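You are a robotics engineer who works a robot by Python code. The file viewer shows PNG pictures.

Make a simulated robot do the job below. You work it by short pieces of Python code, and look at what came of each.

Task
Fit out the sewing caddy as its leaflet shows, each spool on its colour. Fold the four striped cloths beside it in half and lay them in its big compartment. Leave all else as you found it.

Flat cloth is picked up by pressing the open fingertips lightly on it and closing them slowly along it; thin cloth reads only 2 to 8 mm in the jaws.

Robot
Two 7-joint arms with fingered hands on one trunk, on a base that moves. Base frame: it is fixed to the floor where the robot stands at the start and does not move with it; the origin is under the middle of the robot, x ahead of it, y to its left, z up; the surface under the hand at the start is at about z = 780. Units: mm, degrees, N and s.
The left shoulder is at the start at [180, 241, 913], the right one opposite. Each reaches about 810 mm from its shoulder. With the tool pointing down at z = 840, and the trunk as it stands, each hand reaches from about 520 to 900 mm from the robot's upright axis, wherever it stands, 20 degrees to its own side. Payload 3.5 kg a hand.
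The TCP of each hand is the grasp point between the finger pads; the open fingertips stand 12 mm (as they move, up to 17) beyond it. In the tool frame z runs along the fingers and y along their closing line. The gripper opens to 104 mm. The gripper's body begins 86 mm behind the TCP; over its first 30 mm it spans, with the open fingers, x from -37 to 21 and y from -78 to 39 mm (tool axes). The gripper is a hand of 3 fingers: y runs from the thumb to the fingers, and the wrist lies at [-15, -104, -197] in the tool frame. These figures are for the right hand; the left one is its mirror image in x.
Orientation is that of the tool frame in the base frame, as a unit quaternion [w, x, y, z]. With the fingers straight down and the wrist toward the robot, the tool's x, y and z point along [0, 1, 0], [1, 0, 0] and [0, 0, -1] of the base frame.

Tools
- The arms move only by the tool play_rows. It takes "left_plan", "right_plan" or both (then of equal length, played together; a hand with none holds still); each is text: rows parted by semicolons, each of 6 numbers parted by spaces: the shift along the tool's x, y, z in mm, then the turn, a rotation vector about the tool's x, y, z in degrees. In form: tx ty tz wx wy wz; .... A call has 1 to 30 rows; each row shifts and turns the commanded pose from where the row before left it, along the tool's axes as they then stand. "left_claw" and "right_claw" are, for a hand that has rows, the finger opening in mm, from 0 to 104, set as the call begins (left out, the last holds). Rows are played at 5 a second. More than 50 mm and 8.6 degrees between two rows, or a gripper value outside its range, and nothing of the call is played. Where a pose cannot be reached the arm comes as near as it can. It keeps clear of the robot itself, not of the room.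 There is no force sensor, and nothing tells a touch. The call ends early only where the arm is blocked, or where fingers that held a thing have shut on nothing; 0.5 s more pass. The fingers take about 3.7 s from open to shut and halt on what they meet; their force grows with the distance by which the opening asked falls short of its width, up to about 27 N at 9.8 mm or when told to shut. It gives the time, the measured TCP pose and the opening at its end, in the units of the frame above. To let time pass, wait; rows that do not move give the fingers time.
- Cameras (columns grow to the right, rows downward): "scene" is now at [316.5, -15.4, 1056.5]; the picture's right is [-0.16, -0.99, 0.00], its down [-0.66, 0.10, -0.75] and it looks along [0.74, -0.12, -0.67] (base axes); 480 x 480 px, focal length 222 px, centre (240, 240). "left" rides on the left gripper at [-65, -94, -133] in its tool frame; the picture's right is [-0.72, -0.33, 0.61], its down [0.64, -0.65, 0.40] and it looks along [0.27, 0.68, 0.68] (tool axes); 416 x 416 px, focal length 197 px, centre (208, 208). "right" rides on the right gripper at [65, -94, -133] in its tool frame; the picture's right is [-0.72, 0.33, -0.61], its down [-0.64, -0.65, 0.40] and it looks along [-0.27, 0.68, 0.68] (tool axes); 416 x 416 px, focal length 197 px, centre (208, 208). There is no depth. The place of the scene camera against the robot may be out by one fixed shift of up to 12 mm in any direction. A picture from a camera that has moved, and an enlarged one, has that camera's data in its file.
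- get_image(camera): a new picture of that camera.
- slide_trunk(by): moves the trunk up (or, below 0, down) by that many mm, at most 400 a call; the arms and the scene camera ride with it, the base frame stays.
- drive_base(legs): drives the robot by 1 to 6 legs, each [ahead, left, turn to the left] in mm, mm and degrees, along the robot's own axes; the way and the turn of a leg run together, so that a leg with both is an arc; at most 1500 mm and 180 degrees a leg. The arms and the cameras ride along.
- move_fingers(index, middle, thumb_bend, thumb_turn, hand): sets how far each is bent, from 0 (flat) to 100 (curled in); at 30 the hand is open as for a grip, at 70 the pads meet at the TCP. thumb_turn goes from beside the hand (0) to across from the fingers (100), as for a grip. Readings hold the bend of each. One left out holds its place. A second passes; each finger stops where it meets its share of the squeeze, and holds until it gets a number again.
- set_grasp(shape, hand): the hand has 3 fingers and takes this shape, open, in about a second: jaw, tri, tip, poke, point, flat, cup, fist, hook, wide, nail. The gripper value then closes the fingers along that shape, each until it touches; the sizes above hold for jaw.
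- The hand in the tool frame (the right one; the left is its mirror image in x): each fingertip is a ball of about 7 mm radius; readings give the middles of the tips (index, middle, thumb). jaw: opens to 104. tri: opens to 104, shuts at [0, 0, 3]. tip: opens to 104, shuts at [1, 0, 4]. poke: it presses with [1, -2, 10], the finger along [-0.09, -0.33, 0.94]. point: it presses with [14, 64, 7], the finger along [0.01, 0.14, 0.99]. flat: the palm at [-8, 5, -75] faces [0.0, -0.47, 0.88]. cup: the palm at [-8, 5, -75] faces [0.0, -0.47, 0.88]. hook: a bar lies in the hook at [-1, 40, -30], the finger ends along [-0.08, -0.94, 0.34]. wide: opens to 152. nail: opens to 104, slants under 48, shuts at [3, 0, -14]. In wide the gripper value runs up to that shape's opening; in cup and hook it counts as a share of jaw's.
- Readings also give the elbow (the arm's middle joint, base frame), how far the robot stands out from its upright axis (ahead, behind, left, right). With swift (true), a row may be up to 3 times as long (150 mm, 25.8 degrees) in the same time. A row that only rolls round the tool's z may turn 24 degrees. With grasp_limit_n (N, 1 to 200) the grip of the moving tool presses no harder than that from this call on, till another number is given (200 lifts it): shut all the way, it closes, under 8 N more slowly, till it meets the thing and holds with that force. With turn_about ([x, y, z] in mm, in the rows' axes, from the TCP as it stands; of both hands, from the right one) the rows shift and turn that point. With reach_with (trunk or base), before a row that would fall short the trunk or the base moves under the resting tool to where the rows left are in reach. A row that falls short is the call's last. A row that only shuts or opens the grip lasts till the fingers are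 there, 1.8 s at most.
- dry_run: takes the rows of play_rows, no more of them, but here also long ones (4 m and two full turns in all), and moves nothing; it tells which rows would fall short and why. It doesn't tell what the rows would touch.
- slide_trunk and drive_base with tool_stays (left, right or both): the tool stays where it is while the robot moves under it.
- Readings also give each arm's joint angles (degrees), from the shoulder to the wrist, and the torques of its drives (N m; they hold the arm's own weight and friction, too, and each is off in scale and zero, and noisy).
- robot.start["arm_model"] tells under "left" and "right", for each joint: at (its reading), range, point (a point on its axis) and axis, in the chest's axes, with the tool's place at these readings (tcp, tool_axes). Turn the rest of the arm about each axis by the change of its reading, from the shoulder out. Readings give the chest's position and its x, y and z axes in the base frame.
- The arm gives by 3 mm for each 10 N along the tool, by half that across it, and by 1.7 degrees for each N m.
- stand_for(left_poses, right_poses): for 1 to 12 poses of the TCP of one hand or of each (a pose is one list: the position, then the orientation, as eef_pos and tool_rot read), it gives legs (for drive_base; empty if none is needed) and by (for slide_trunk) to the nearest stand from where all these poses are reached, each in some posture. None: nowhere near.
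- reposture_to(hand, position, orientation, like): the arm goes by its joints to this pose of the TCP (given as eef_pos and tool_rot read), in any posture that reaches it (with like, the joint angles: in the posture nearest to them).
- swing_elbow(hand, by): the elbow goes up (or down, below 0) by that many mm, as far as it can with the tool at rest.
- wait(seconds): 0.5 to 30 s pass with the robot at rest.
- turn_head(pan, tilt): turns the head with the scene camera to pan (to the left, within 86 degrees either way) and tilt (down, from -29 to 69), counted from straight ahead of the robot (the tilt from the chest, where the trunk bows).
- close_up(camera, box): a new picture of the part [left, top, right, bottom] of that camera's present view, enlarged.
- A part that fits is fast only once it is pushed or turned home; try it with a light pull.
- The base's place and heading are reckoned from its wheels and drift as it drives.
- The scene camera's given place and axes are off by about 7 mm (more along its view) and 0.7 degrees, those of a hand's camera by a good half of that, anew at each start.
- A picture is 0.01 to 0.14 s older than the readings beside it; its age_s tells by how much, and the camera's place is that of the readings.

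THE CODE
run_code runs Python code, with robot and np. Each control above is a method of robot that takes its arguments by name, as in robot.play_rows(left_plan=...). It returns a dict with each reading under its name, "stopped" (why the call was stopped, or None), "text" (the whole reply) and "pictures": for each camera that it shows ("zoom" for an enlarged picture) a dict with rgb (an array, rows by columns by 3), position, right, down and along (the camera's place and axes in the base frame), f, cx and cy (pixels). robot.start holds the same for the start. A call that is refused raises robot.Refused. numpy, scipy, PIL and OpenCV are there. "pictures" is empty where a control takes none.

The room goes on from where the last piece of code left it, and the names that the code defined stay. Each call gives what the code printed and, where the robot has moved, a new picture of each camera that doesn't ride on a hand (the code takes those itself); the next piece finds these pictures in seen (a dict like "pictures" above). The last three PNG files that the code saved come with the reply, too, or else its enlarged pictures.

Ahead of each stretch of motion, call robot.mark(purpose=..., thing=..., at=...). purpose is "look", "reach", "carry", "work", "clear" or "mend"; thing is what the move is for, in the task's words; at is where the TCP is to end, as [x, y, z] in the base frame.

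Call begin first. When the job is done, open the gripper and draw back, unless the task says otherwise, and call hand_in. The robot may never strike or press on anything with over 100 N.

Request:
begin()

```text
The code runs in /workdir/runs/start0.
t: 0.0
left_eef_pos: [474.3, 208.8, 987.0]
left_tool_rot: [0.0, 0.707, 0.707, 0.0]
left_opening: 103.8
left_shape: jaw
left_bend: [30.0, 30.0, 30.0, 97.0]
left_fingertips: [[-5.4, 58.0, 2.7], [11.3, 59.2, 3.4], [0.3, -59.5, 2.4]]
left_joint angles: [158.8, 53.6, -74.4, 122.2, 103.3, -104.8, 70.6]
left_joint torques: [6.78, -3.5, 3.42, -3.95, -0.49, 0.23, -0.19]
left_elbow: [325.0, 467.0, 1053.0]
right_eef_pos: [451.1, -186.9, 1018.0]
right_tool_rot: [0.001, 0.707, 0.707, 0.001]
right_opening: 103.5
right_shape: jaw
right_bend: [30.0, 30.0, 30.0, 97.0]
right_fingertips: [[6.1, 57.8, 2.9], [-11.5, 59.5, 3.8], [-0.6, -58.6, 2.4]]
right_joint angles: [162.7, 47.9, -71.5, 118.4, -72.1, 108.7, -105.6]
right_joint torques: [6.12, -3.2, 3.78, -3.69, -0.56, -0.1, 0.04]
right_elbow: [329.0, -446.0, 1079.0]
trunk travel left (down, up): [-16.0, 738.0]
robot x, y, heading: [-1.6, -1.7, 0.0]
stands out: [550.0, 240.0, 530.0, 510.0]
chest position: [162.5, -0.0, 922.1]
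chest axes: [[0.8924, 0.0, -0.4513], [0.0, 1.0, 0.0], [0.4513, 0.0, 0.8924]]
head pan, tilt: [-9.0, 41.7]
at 0 s; pictures: scene
```

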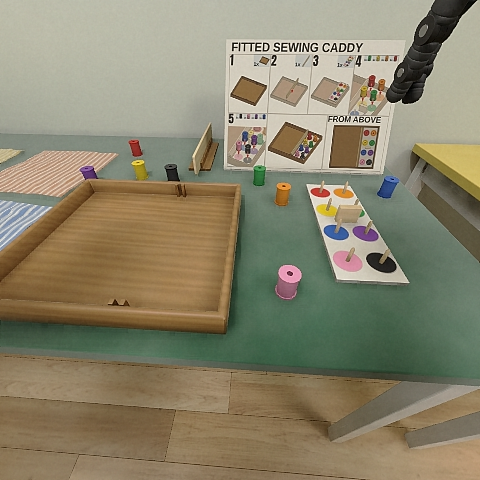

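```python
from PIL import Image
print(robot.start.keys())
print(robot.start.get('text'))
r=robot.close_up(camera='scene', box=[220,30,410,180])
print(r['text'])
Image.fromarray(r['pictures']['zoom']['rgb']).save('a.png')
print(r['pictures']['zoom']['rgb'].shape)
import json
print(robot.start['arm_model'])
```

```text
dict_keys(['stopped', 'text', 't', 'left_eef_pos', 'left_tool_rot', 'left_opening', 'left_shape', 'left_bend', 'left_fingertips', 'left_joint angles', 'left_joint torques', 'left_elbow', 'right_eef_pos', 'right_tool_rot', 'right_opening', 'right_shape', 'right_bend', 'right_fingertips', 'right_joint angles', 'right_joint torques', 'right_elbow', 'trunk travel left (down, up)', 'robot x, y, heading', 'stands out', 'chest position', 'chest axes', 'head pan, tilt', 'pictures', 'arm_model'])
t: 0.0
left_eef_pos: [474.3, 208.8, 987.0]
left_tool_rot: [0.0, 0.707, 0.707, 0.0]
left_opening: 103.8
left_shape: jaw
left_bend: [30.0, 30.0, 30.0, 97.0]
left_fingertips: [[-5.4, 58.0, 2.7], [11.3, 59.2, 3.4], [0.3, -59.5, 2.4]]
left_joint angles: [158.8, 53.6, -74.4, 122.2, 103.3, -104.8, 70.6]
left_joint torques: [6.78, -3.5, 3.42, -3.95, -0.49, 0.23, -0.19]
left_elbow: [325.0, 467.0, 1053.0]
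right_eef_pos: [451.1, -186.9, 1018.0]
right_tool_rot: [0.001, 0.707, 0.707, 0.001]
right_opening: 103.5
right_shape: jaw
right_bend: [30.0, 30.0, 30.0, 97.0]
right_fingertips: [[6.1, 57.8, 2.9], [-11.5, 59.5, 3.8], [-0.6, -58.6, 2.4]]
right_joint angles: [162.7, 47.9, -71.5, 118.4, -72.1, 108.7, -105.6]
right_joint torques: [6.12, -3.2, 3.78, -3.69, -0.56, -0.1, 0.04]
right_elbow: [329.0, -446.0, 1079.0]
trunk travel left (down, up): [-16.0, 738.0]
robot x, y, heading: [-1.6, -1.7, 0.0]
stands out: [550.0, 240.0, 530.0, 510.0]
chest position: [162.5, -0.0, 922.1]
chest axes: [[0.8924, 0.0, -0.4513], [0.0, 1.0, 0.0], [0.4513, 0.0, 0.8924]]
head pan, tilt: [-9.0, 41.7]
2.53 times; it has an f, cx and cy of its own
(480, 480, 3)
{'left': {'at': [158.77, 53.63, -74.44, 122.16, 103.25, -104.82, 70.64], 'range': [[-66.0, 170.0], [-23.0, 147.0], [-147.0, 147.0], [2.0, 144.0], [-164.0, 164.0], [-115.0, 115.0], [-172.0, 172.0]], 'point': [[20.0, 173.5, 0.0], [20.0, 240.5, 0.0], [39.4, 313.4, 50.0], [85.6, 466.9, 190.3], [83.5, 396.5, 251.9], [66.8, 223.8, 327.7], [116.1, 223.8, 303.4]], 'axis': [[0.0, -1.0, 0.0], [-0.9321, 0.0, 0.3621], [-0.2147, -0.8052, -0.5528], [0.9762, -0.1591, -0.1475], [0.0882, 0.9122, -0.4001], [-0.4167, -0.3311, -0.8466], [-0.8972, 0.0, 0.4416]], 'slides': [False, False, False, False, False, False, False], 'tcp': [248.9, 208.8, 198.7], 'tool_axes': [[0.0002, 1.0, 0.0005], [0.8926, -0.0004, 0.4508], [0.4508, 0.0003, -0.8926]]}, 'right': {'at': [162.72, 47.88, -71.54, 118.4, -72.12, 108.75, -105.55], 'range': [[-66.0, 170.0], [-23.0, 147.0], [-147.0, 147.0], [2.0, 144.0], [-164.0, 164.0], [-115.0, 115.0], [-172.0, 172.0]], 'point': [[20.0, -173.5, 0.0], [20.0, -240.5, 0.0], [38.0, -307.6, 57.9], [77.4, -446.0, 215.1], [65.4, -374.7, 274.7], [32.0, -202.0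, 344.6], [81.3, -202.0, 320.4]], 'axis': [[0.0, -1.0, 0.0], [0.9548, 0.0, -0.2971], [0.1993, -0.7418, 0.6404], [-0.9755, -0.2124, 0.0576], [-0.1768, 0.9124, 0.3692], [-0.4241, 0.2679, -0.8651], [0.8979, -0.0001, -0.4403]], 'slides': [False, False, False, False, False, False, False], 'tcp': [214.3, -186.9, 215.9], 'tool_axes': [[0.0, 1.0, -0.0003], [0.892, 0.0002, 0.4521], [0.4521, -0.0002, -0.892]]}}
at 0 s; pictures: a.png
```

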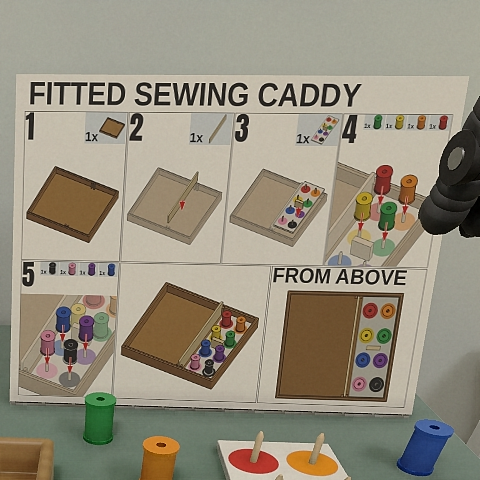

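```python
def zoom(box,cam='scene',name='a.png',scale=2):
    r=robot.close_up(camera=cam, box=list(box))
    p=r['pictures']['zoom']
    im=Image.fromarray(p['rgb'])
    if scale!=1: im=im.resize((im.width*scale,im.height*scale),Image.LANCZOS)
    im.save(name)
    return p
zoom([260,65,345,135],name='a.png')
zoom([320,60,405,135],name='b.png')
zoom([300,105,390,180],name='c.png')
```

```text
at 0 s; pictures: a.png, b.png, c.png
```

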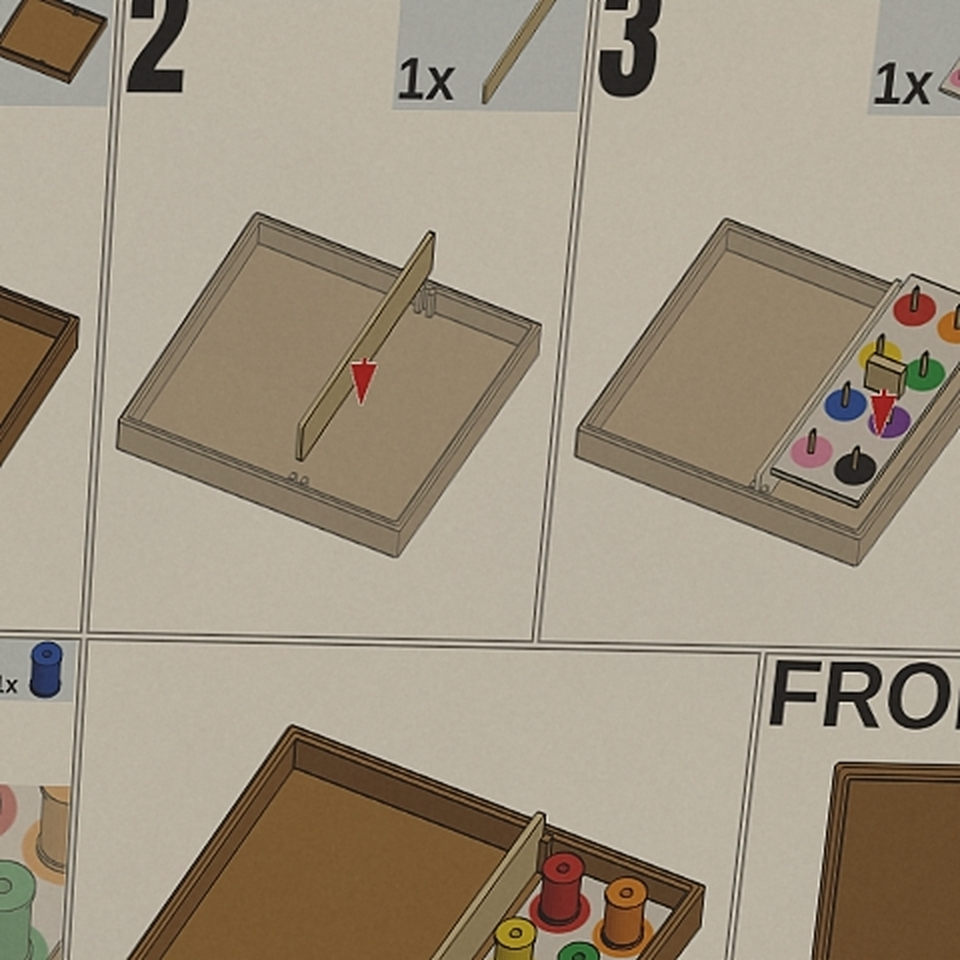

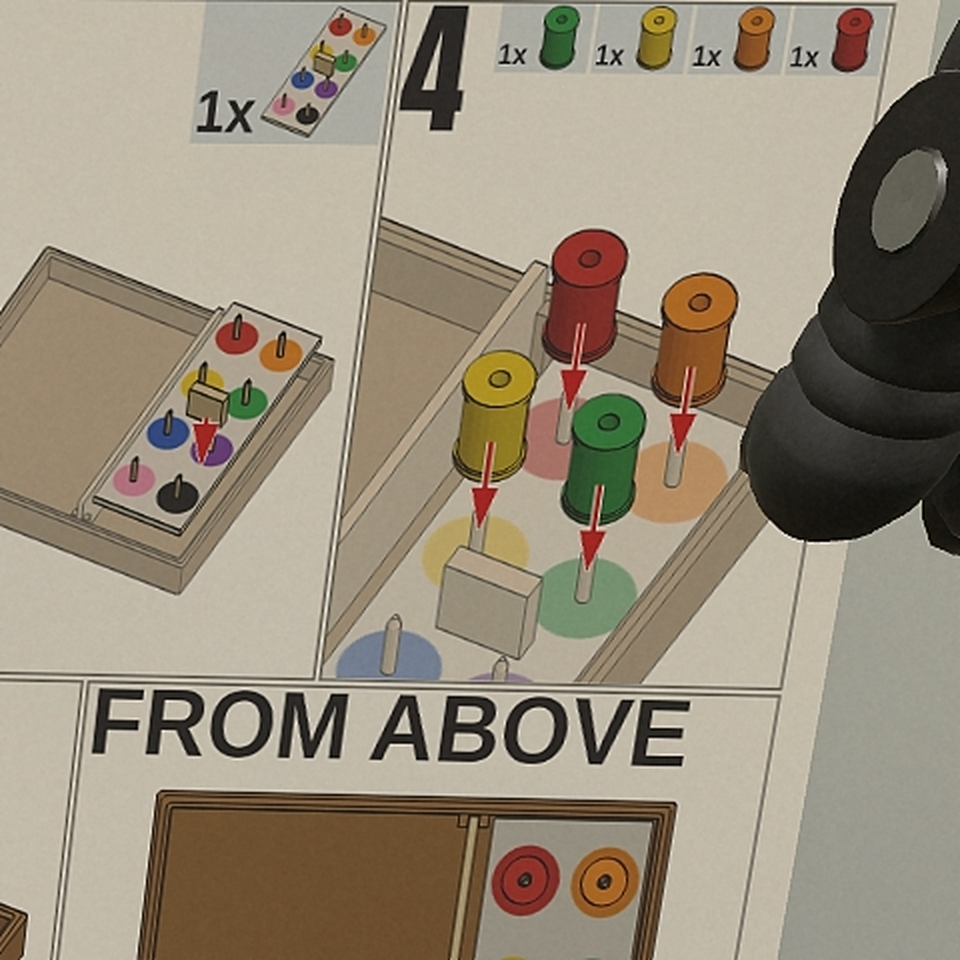

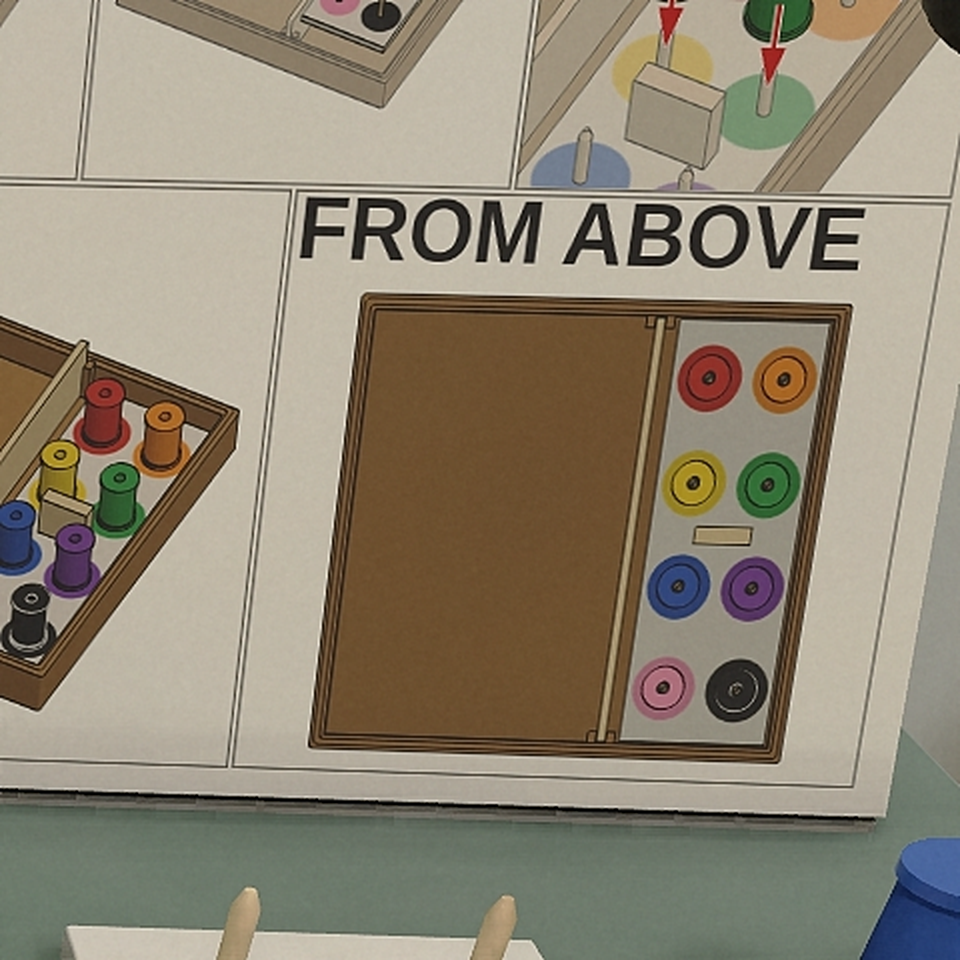

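```python
zoom([160,110,250,200],name='a.png')
zoom([295,170,415,290],name='b.png')
zoom([220,110,305,180],name='c.png')
```

```text
at 0 s; pictures: a.png, b.png, c.png
```

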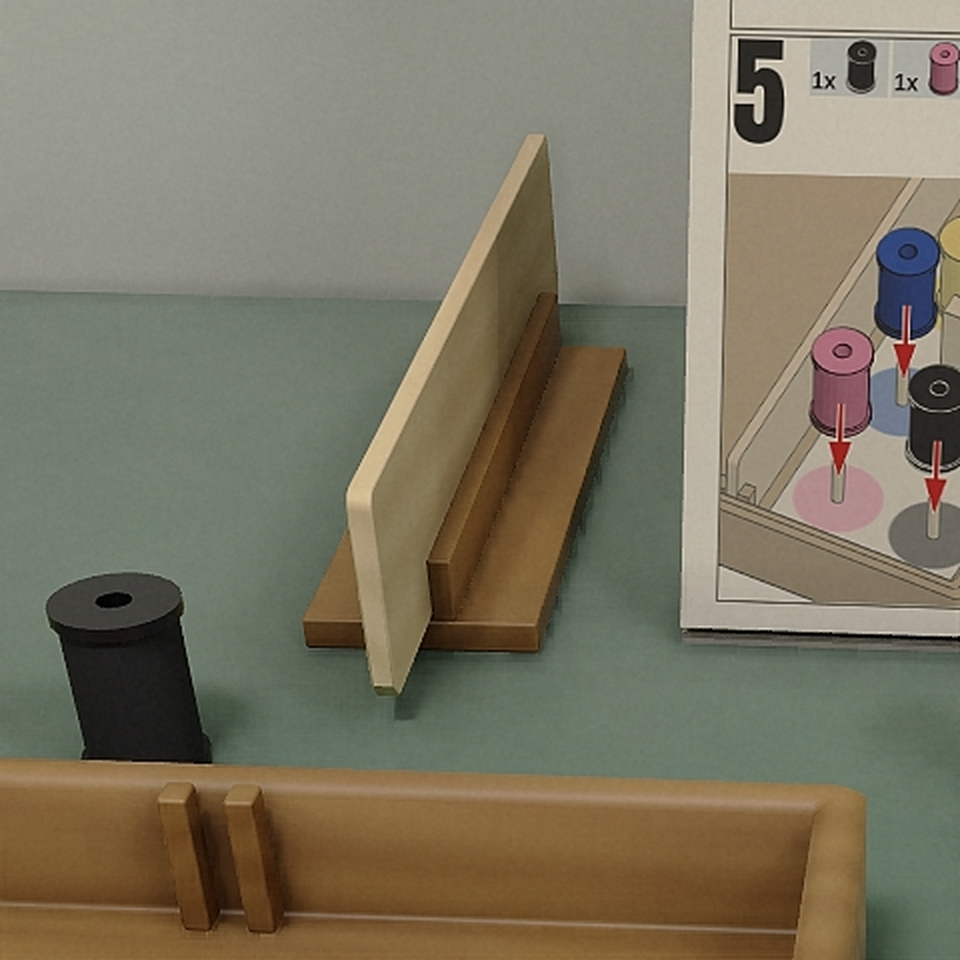

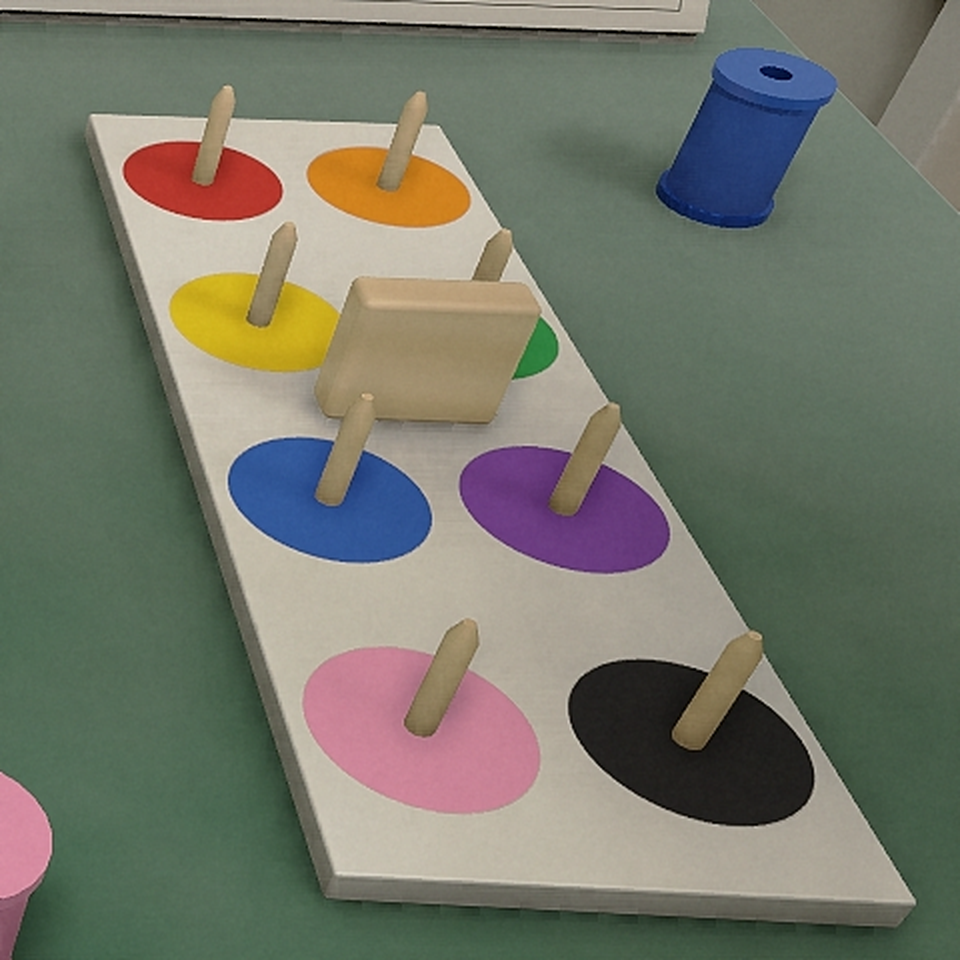

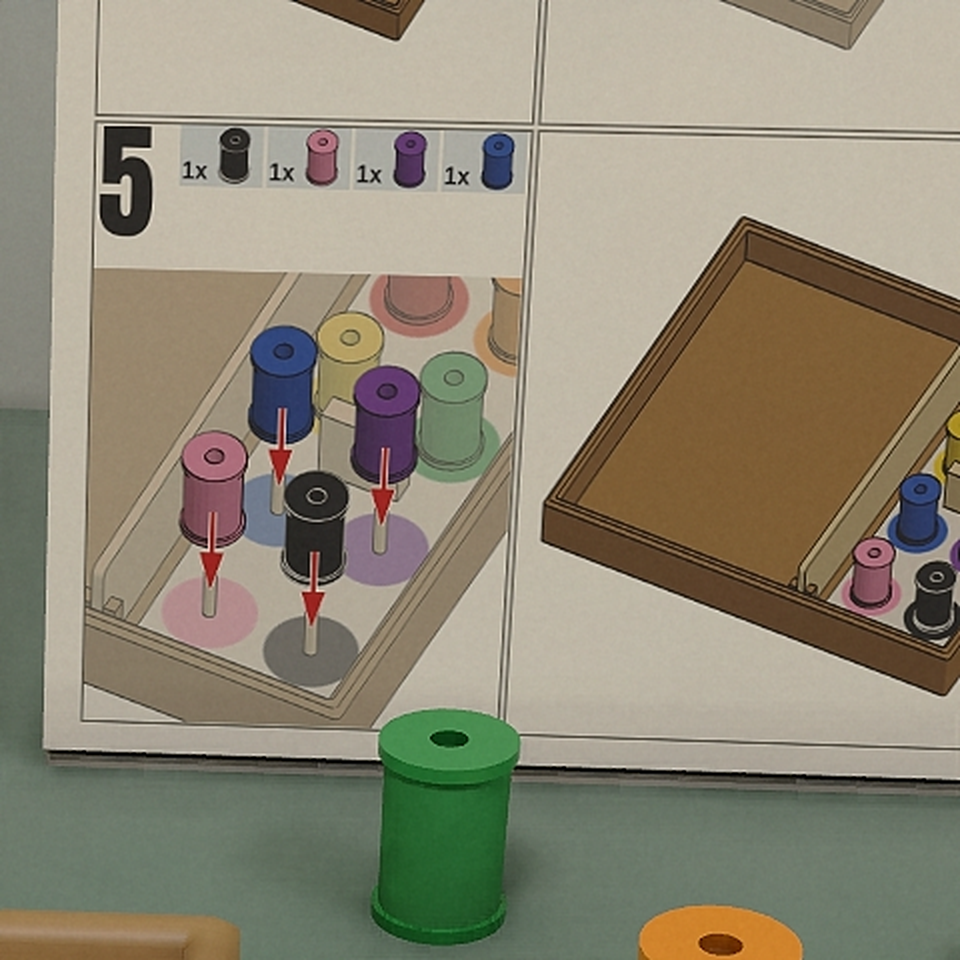

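```python
import cv2, pickle
from scipy.spatial.transform import Rotation as R
def cam_of(p): return {k:(np.array(p[k],float) if k in('position','right','down','along') else p[k]) for k in ('position','right','down','along','f','cx','cy')}
def mosaic(cam='scene',n=4):
    base=robot.get_image(camera=cam)['pictures'][cam]
    H,W=base['rgb'].shape[:2]
    s=W//n
    rows=[]
    for j in range(n):
        row=[]
        for i in range(n):
            p=robot.close_up(camera=cam,box=[i*s,j*s,(i+1)*s,(j+1)*s])['pictures']['zoom']
            if i==0 and j==0: p0=p
            row.append(p['rgb'])
        rows.append(np.hstack(row))
    out=cam_of(p0); out['rgb']=np.vstack(rows); out['last']=cam_of(p)
    return out
M0=mosaic()
print({k:v for k,v in M0.items() if k!='rgb'}, M0['rgb'].shape)
print({k:v for k,v in robot.start['pictures']['scene'].items() if k!='rgb'})
Image.fromarray(M0['rgb']).save('m0.png')
robot.mark(purpose='look',thing='striped cloths',at=[474,209,987])
r=robot.turn_head(pan=40,tilt=41.7)
print(r['text'])
```

```text
{'position': array([ 316.5,  -15.4, 1056.5]), 'right': array([-0.1558, -0.9878,  0.    ]), 'down': array([-0.6577,  0.1037, -0.7461]), 'along': array([ 0.737 , -0.1162, -0.6658]), 'f': 888.1, 'cx': 960.0, 'cy': 960.0, 'last': {'position': array([ 316.5,  -15.4, 1056.5]), 'right': array([-0.1558, -0.9878,  0.    ]), 'down': array([-0.6577,  0.1037, -0.7461]), 'along': array([ 0.737 , -0.1162, -0.6658]), 'f': 888.1, 'cx': -480.0, 'cy': -480.0}} (1920, 1920, 3)
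{'position': array([ 316.5,  -15.4, 1056.5]), 'right': array([-0.1558, -0.9878,  0.    ]), 'down': array([-0.6577,  0.1037, -0.7461]), 'along': array([ 0.737 , -0.1162, -0.6658]), 'f': 222.0, 'cx': 240.0, 'cy': 240.0, 'age_s': 0.02}
t: 1.6
left_eef_pos: [474.3, 208.8, 987.0]
left_tool_rot: [0.0, 0.707, 0.707, 0.0]
left_opening: 103.8
left_shape: jaw
left_bend: [30.0, 30.0, 30.0, 97.0]
left_fingertips: [[-5.4, 58.0, 2.7], [11.3, 59.2, 3.4], [0.3, -59.5, 2.4]]
left_joint angles: [158.8, 53.6, -74.4, 122.2, 103.3, -104.8, 70.6]
left_joint torques: [6.74, -3.51, 3.44, -3.96, -0.49, 0.26, -0.19]
left_elbow: [325.0, 467.0, 1053.0]
right_eef_pos: [451.1, -186.9, 1018.0]
right_tool_rot: [0.001, 0.707, 0.707, 0.001]
right_opening: 103.5
right_shape: jaw
right_bend: [30.0, 30.0, 30.0, 97.0]
right_fingertips: [[6.1, 57.8, 2.9], [-11.5, 59.5, 3.8], [-0.6, -58.6, 2.4]]
right_joint angles: [162.7, 47.9, -71.5, 118.4, -72.1, 108.7, -105.6]
right_joint torques: [6.23, -3.3, 3.72, -3.75, -0.54, -0.1, 0.04]
right_elbow: [329.0, -446.0, 1079.0]
trunk travel left (down, up): [-16.0, 738.0]
robot x, y, heading: [-1.6, -1.7, 0.0]
stands out: [550.0, 240.0, 530.0, 510.0]
chest position: [162.5, -0.0, 922.1]
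chest axes: [[0.8924, 0.0, -0.4513], [0.0, 1.0, 0.0], [0.4513, 0.0, 0.8924]]
head pan, tilt: [39.9, 41.7]
at 2 s; pictures: scene, m0.png
```

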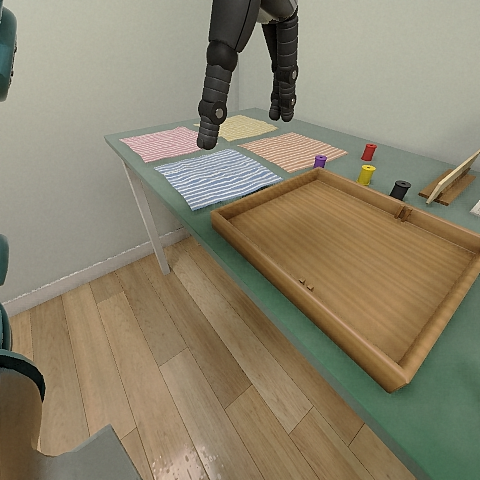

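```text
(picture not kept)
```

```python
M1=mosaic(); ML0=mosaic('left'); MR0=mosaic('right')
for n,m in (('m1',M1),('ml0',ML0),('mr0',MR0)):
    Image.fromarray(m['rgb']).save(n+'.png'); print({k:v for k,v in m.items() if k not in('rgb','last')},m['rgb'].shape)
```

```text
{'position': array([ 294.7,   63.4, 1056.5]), 'right': array([ 0.6414, -0.7672,  0.    ]), 'down': array([-0.5108, -0.4271, -0.7461]), 'along': array([ 0.5724,  0.4786, -0.6658]), 'f': 888.1, 'cx': 960.0, 'cy': 960.0} (1920, 1920, 3)
{'position': array([ 379. ,  143.8, 1119.9]), 'right': array([-0.3259, -0.7196, -0.6132]), 'down': array([-0.653 ,  0.6403, -0.4044]), 'along': array([ 0.6837,  0.2685, -0.6786]), 'f': 787.0, 'cx': 832.0, 'cy': 832.0} (1664, 1664, 3)
{'position': array([ 356.4, -122.6, 1150.3]), 'right': array([ 0.3259, -0.7183,  0.6146]), 'down': array([-0.6516, -0.6417, -0.4045]), 'along': array([ 0.685 , -0.2686, -0.6772]), 'f': 787.0, 'cx': 832.0, 'cy': 832.0} (1664, 1664, 3)
at 2 s; pictures: m1.png, ml0.png, mr0.png
```

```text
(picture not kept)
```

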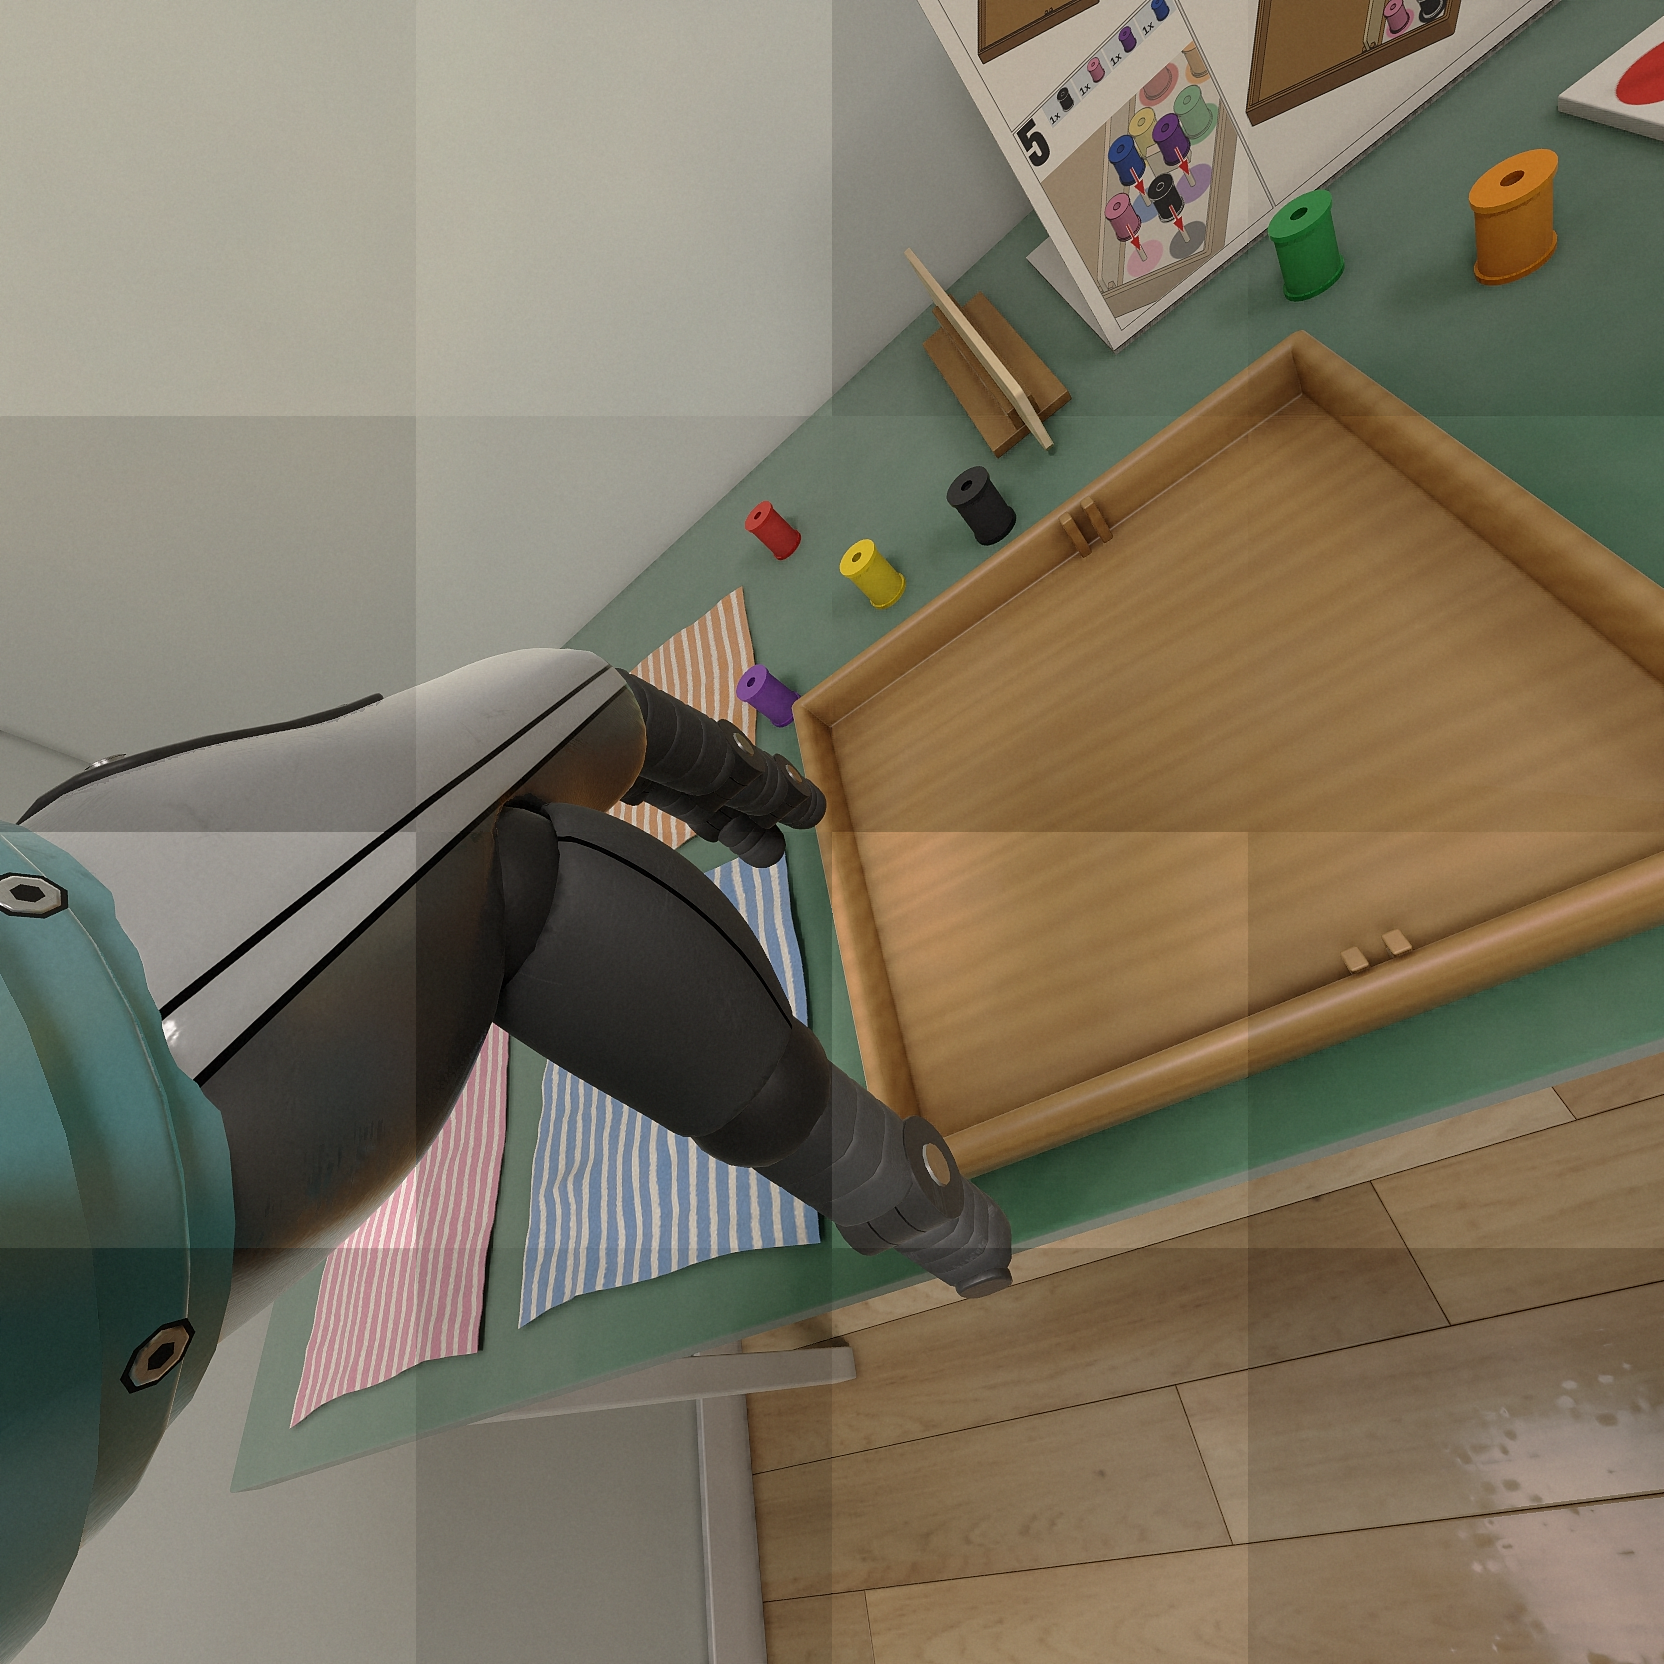

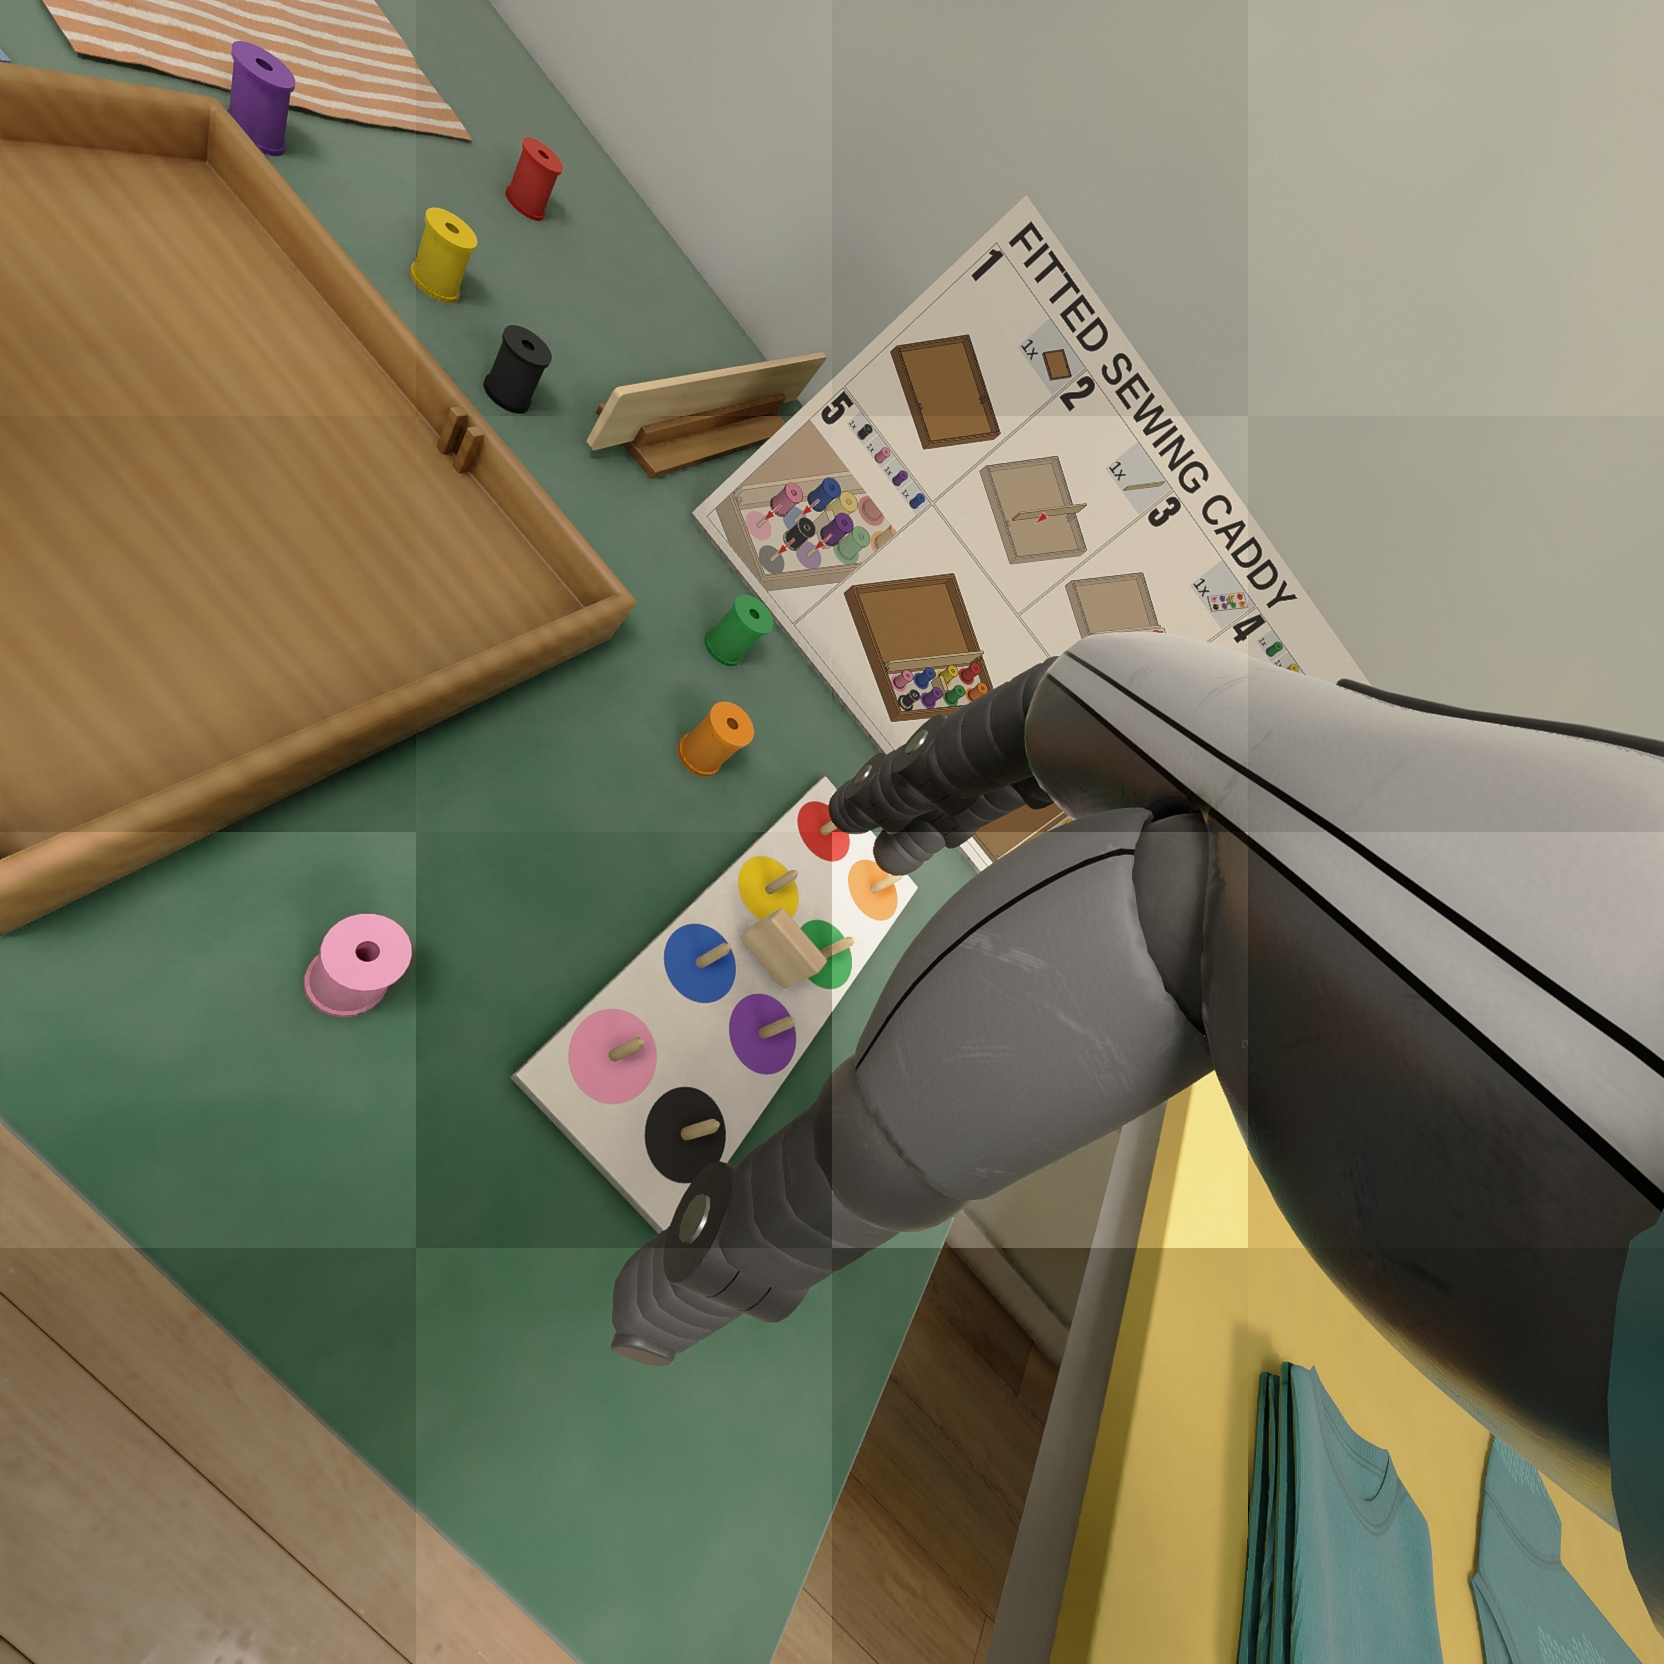

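```python
def ray(c,uv):
    d=c['along']+c['right']*(uv[0]-c['cx'])/c['f']+c['down']*(uv[1]-c['cy'])/c['f']
    return d/np.linalg.norm(d)
def onz(c,uv,z):
    d=ray(c,uv); return c['position']+d*(z-c['position'][2])/d[2]
def proj(c,P):
    d=np.asarray(P,float)-c['position']; w=d@c['along']
    return np.stack([c['cx']+c['f']*(d@c['right'])/w, c['cy']+c['f']*(d@c['down'])/w],-1)
def tri(obs):
    A=np.zeros((3,3));b=np.zeros(3)
    for c,uv in obs:
        d=ray(c,uv);Q=np.eye(3)-np.outer(d,d);A+=Q;b+=Q@c['position']
    P=np.linalg.solve(A,b)
    return P,[round(float(np.linalg.norm(np.cross(P-c['position'],ray(c,uv)))),1) for c,uv in obs]
np.set_printoptions(precision=1,suppress=True,linewidth=150)
views={'m0':M0,'m1':M1,'l0':ML0,'r0':MR0}
obs={
'red':{'m0':(535,564),'m1':(1486,582),'l0':(757,515),'r0':(544,154)},
'yellow':{'m0':(552,651),'m1':(1475,671),'l0':(856,557),'r0':(452,228)},
'black':{'m0':(683,665),'m1':(1614,734),'l0':(967,485),'r0':(528,344)},
'purple':{'m0':(346,674),'m1':(1285,630),'l0':(751,682),'r0':(264,64)},
'green':{'m0':(1039,671),'l0':(1299,214),'r0':(754,614)},
'orange':{'m0':(1135,744),'l0':(1512,178),'r0':(733,723)},
'pink':{'m0':(1160,1094),'r0':(367,951)},
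'rackFL':{'m0':(1226,738),'l0':(1559,95),'r0':(825,777)},
'rackNL':{'m0':(1346,1117),'r0':(516,1075)},
'leafBL':{'m0':(896,675),'m1':(1882,846),'l0':(1115,349),'r0':(693,512)},
'leafTL':{'m0':(906,157),'r0':(1026,196)},
'ribNL':{'m0':(448,1205),'m1':(1209,1116),'l0':(1354,958)},
'ribNR':{'m0':(492,1207),'m1':(1242,1143),'l0':(1396,940)},
'ribFL':{'m0':(706,737),'m1':(1612,821),'l0':(1066,517),'r0':(458,411)},
'ribFR':{'m0':(731,738),'m1':(1643,833),'l0':(1089,503),'r0':(475,430)},
'orcFR':{'m0':(476,615),'m1':(1395,613),'l0':(742,587),'r0':(471,140)},
'blNL':{'m1':(612,673),'l0':(519,1328)},
'blNR':{'m1':(771,843),'l0':(820,1242)},
'pkNL':{'m1':(475,560),'l0':(290,1428)},
'pkNR':{'m1':(584,652),'l0':(477,1352)},
'tabNL':{'m1':(416,543),'l0':(230,1491)},
}
for k,o in obs.items():
    print(k,*tri([(views[v],uv) for v,uv in o.items()]))
```

```text
red [987.6 183.9 845.3] [13.0, 5.1, 12.6, 4.6]
yellow [843.1 147.4 842.3] [11.4, 5.2, 10.8, 5.4]
black [815.1  71.4 840.5] [11.3, 5.2, 10.6, 5.4]
purple [818.9 249.8 846.9] [11.5, 5.2, 10.7, 5.1]
green [ 787.3 -131.1  832.1] [11.8, 9.2, 4.8]
orange [ 699.8 -162.   830.3] [11.0, 8.4, 5.3]
pink [ 467.5 -102.7  853.9] [6.2, 6.2]
rackFL [ 755.1 -238.5  798.6] [11.1, 8.5, 5.5]
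rackNL [ 473.5 -174.7  820.5] [7.2, 7.2]
leafBL [862.  -53.4 804.3] [11.2, 4.4, 10.6, 5.3]
leafTL [ 954.   -87.8 1059.5] [1.6, 1.6]
ribNL [476.8 113.6 833.2] [7.4, 3.5, 7.8]
ribNR [474.5 101.  832.7] [7.4, 3.4, 7.8]
ribFL [729.6  54.1 838.8] [11.1, 5.1, 9.4, 6.6]
ribFR [726.8  41.8 838.8] [11.0, 5.5, 10.2, 6.0]
orcFR [986.6 233.5 813. ] [13.4, 5.2, 12.9, 5.4]
blNL [542.6 532.5 839.7] [0.7, 0.7]
blNR [495.5 345.1 828.9] [1.9, 1.9]
pkNL [576.4 741.2 851.2] [0.5, 0.5]
pkNR [544.3 562.2 843.7] [0.9, 0.9]
tabNL [568.1 810.2 850.9] [0.9, 0.9]
at 2 s; pictures: none, as the robot has not moved
```

```python
from PIL import ImageDraw
def crop(m,c,half=60,scale=5,grid=20,marks=()):
    x0,y0=int(c[0]-half),int(c[1]-half)
    im=Image.fromarray(m['rgb']).crop((x0,y0,x0+2*half,y0+2*half)).resize((2*half*scale,)*2,Image.BICUBIC)
    d=ImageDraw.Draw(im)
    if grid:
      for g in range((x0//grid+1)*grid,x0+2*half,grid):
        X=(g-x0)*scale; d.line([X,0,X,8],fill=(255,255,0)); d.text((X+2,8),str(g),fill=(255,255,0))
        for h in range((y0//grid+1)*grid,y0+2*half,grid):
            Y=(h-y0)*scale; d.line([X-2,Y,X+2,Y],fill=(0,255,255)); d.line([X,Y-2,X,Y+2],fill=(0,255,255))
      for h in range((y0//grid+1)*grid,y0+2*half,grid):
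        Y=(h-y0)*scale; d.line([0,Y,8,Y],fill=(255,255,0)); d.text((10,Y-5),str(h),fill=(255,255,0))
    for mk in marks:
        X,Y=(mk[0]-x0)*scale,(mk[1]-y0)*scale
        rr=(mk[2]*scale if len(mk)>2 else 4)
        d.ellipse([X-rr,Y-rr,X+rr,Y+rr],outline=(255,0,0))
    return im
def sheet(ims,name,cols=3):
    w=max(i.width for i in ims);h=max(i.height for i in ims)
    S=Image.new('RGB',(w*min(cols,len(ims)),h*((len(ims)+cols-1)//cols)))
    for k,i in enumerate(ims): S.paste(i,(w*(k%cols),h*(k//cols)))
    S.save(name)
def rotm(q): return R.from_quat([q[1],q[2],q[3],q[0]]).as_matrix()
def tips(r,h): return np.array(r[h+'_eef_pos'])+np.array(r[h+'_fingertips'])@rotm(r[h+'_tool_rot']).T
S=robot.start
def tm(m,P):
    return [(*proj(m,p),7*m['f']/np.linalg.norm(p-m['position'])) for p in P]
tl,tr=tips(S,'left'),tips(S,'right')
ims=[crop(M0,(1620,370),100,3,marks=tm(M0,tr)),crop(M1,(1125,450),100,3,marks=tm(M1,tl)),crop(M1,(830,560),100,3,marks=tm(M1,tl)),
 crop(ML0,(780,820),100,3,marks=tm(ML0,tl)),crop(ML0,(980,1250),100,3,marks=tm(ML0,tl)),crop(MR0,(880,820),100,3,marks=tm(MR0,tr)),crop(MR0,(660,1310),100,3,marks=tm(MR0,tr))]
sheet(ims,'a.png')
for m,t in((M0,tr),(M1,tl),(ML0,tl),(MR0,tr)): print(np.array(tm(m,t)))
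```

```text
[[1588.6  427.9   24.2]
 [1654.9  428.1   23. ]
 [2319.   640.4   32.3]]
[[1119.1  509.7   21.8]
 [1072.4  500.9   21.1]
 [ 794.4  626.7   30.8]]
[[ 796.1  805.7   25.8]
 [ 754.   843.1   25.1]
 [ 975.  1262.2   35.7]]
[[ 863.7  804.5   26. ]
 [ 908.4  843.3   25.1]
 [ 687.5 1260.4   35.8]]
at 2 s; pictures: a.png
```

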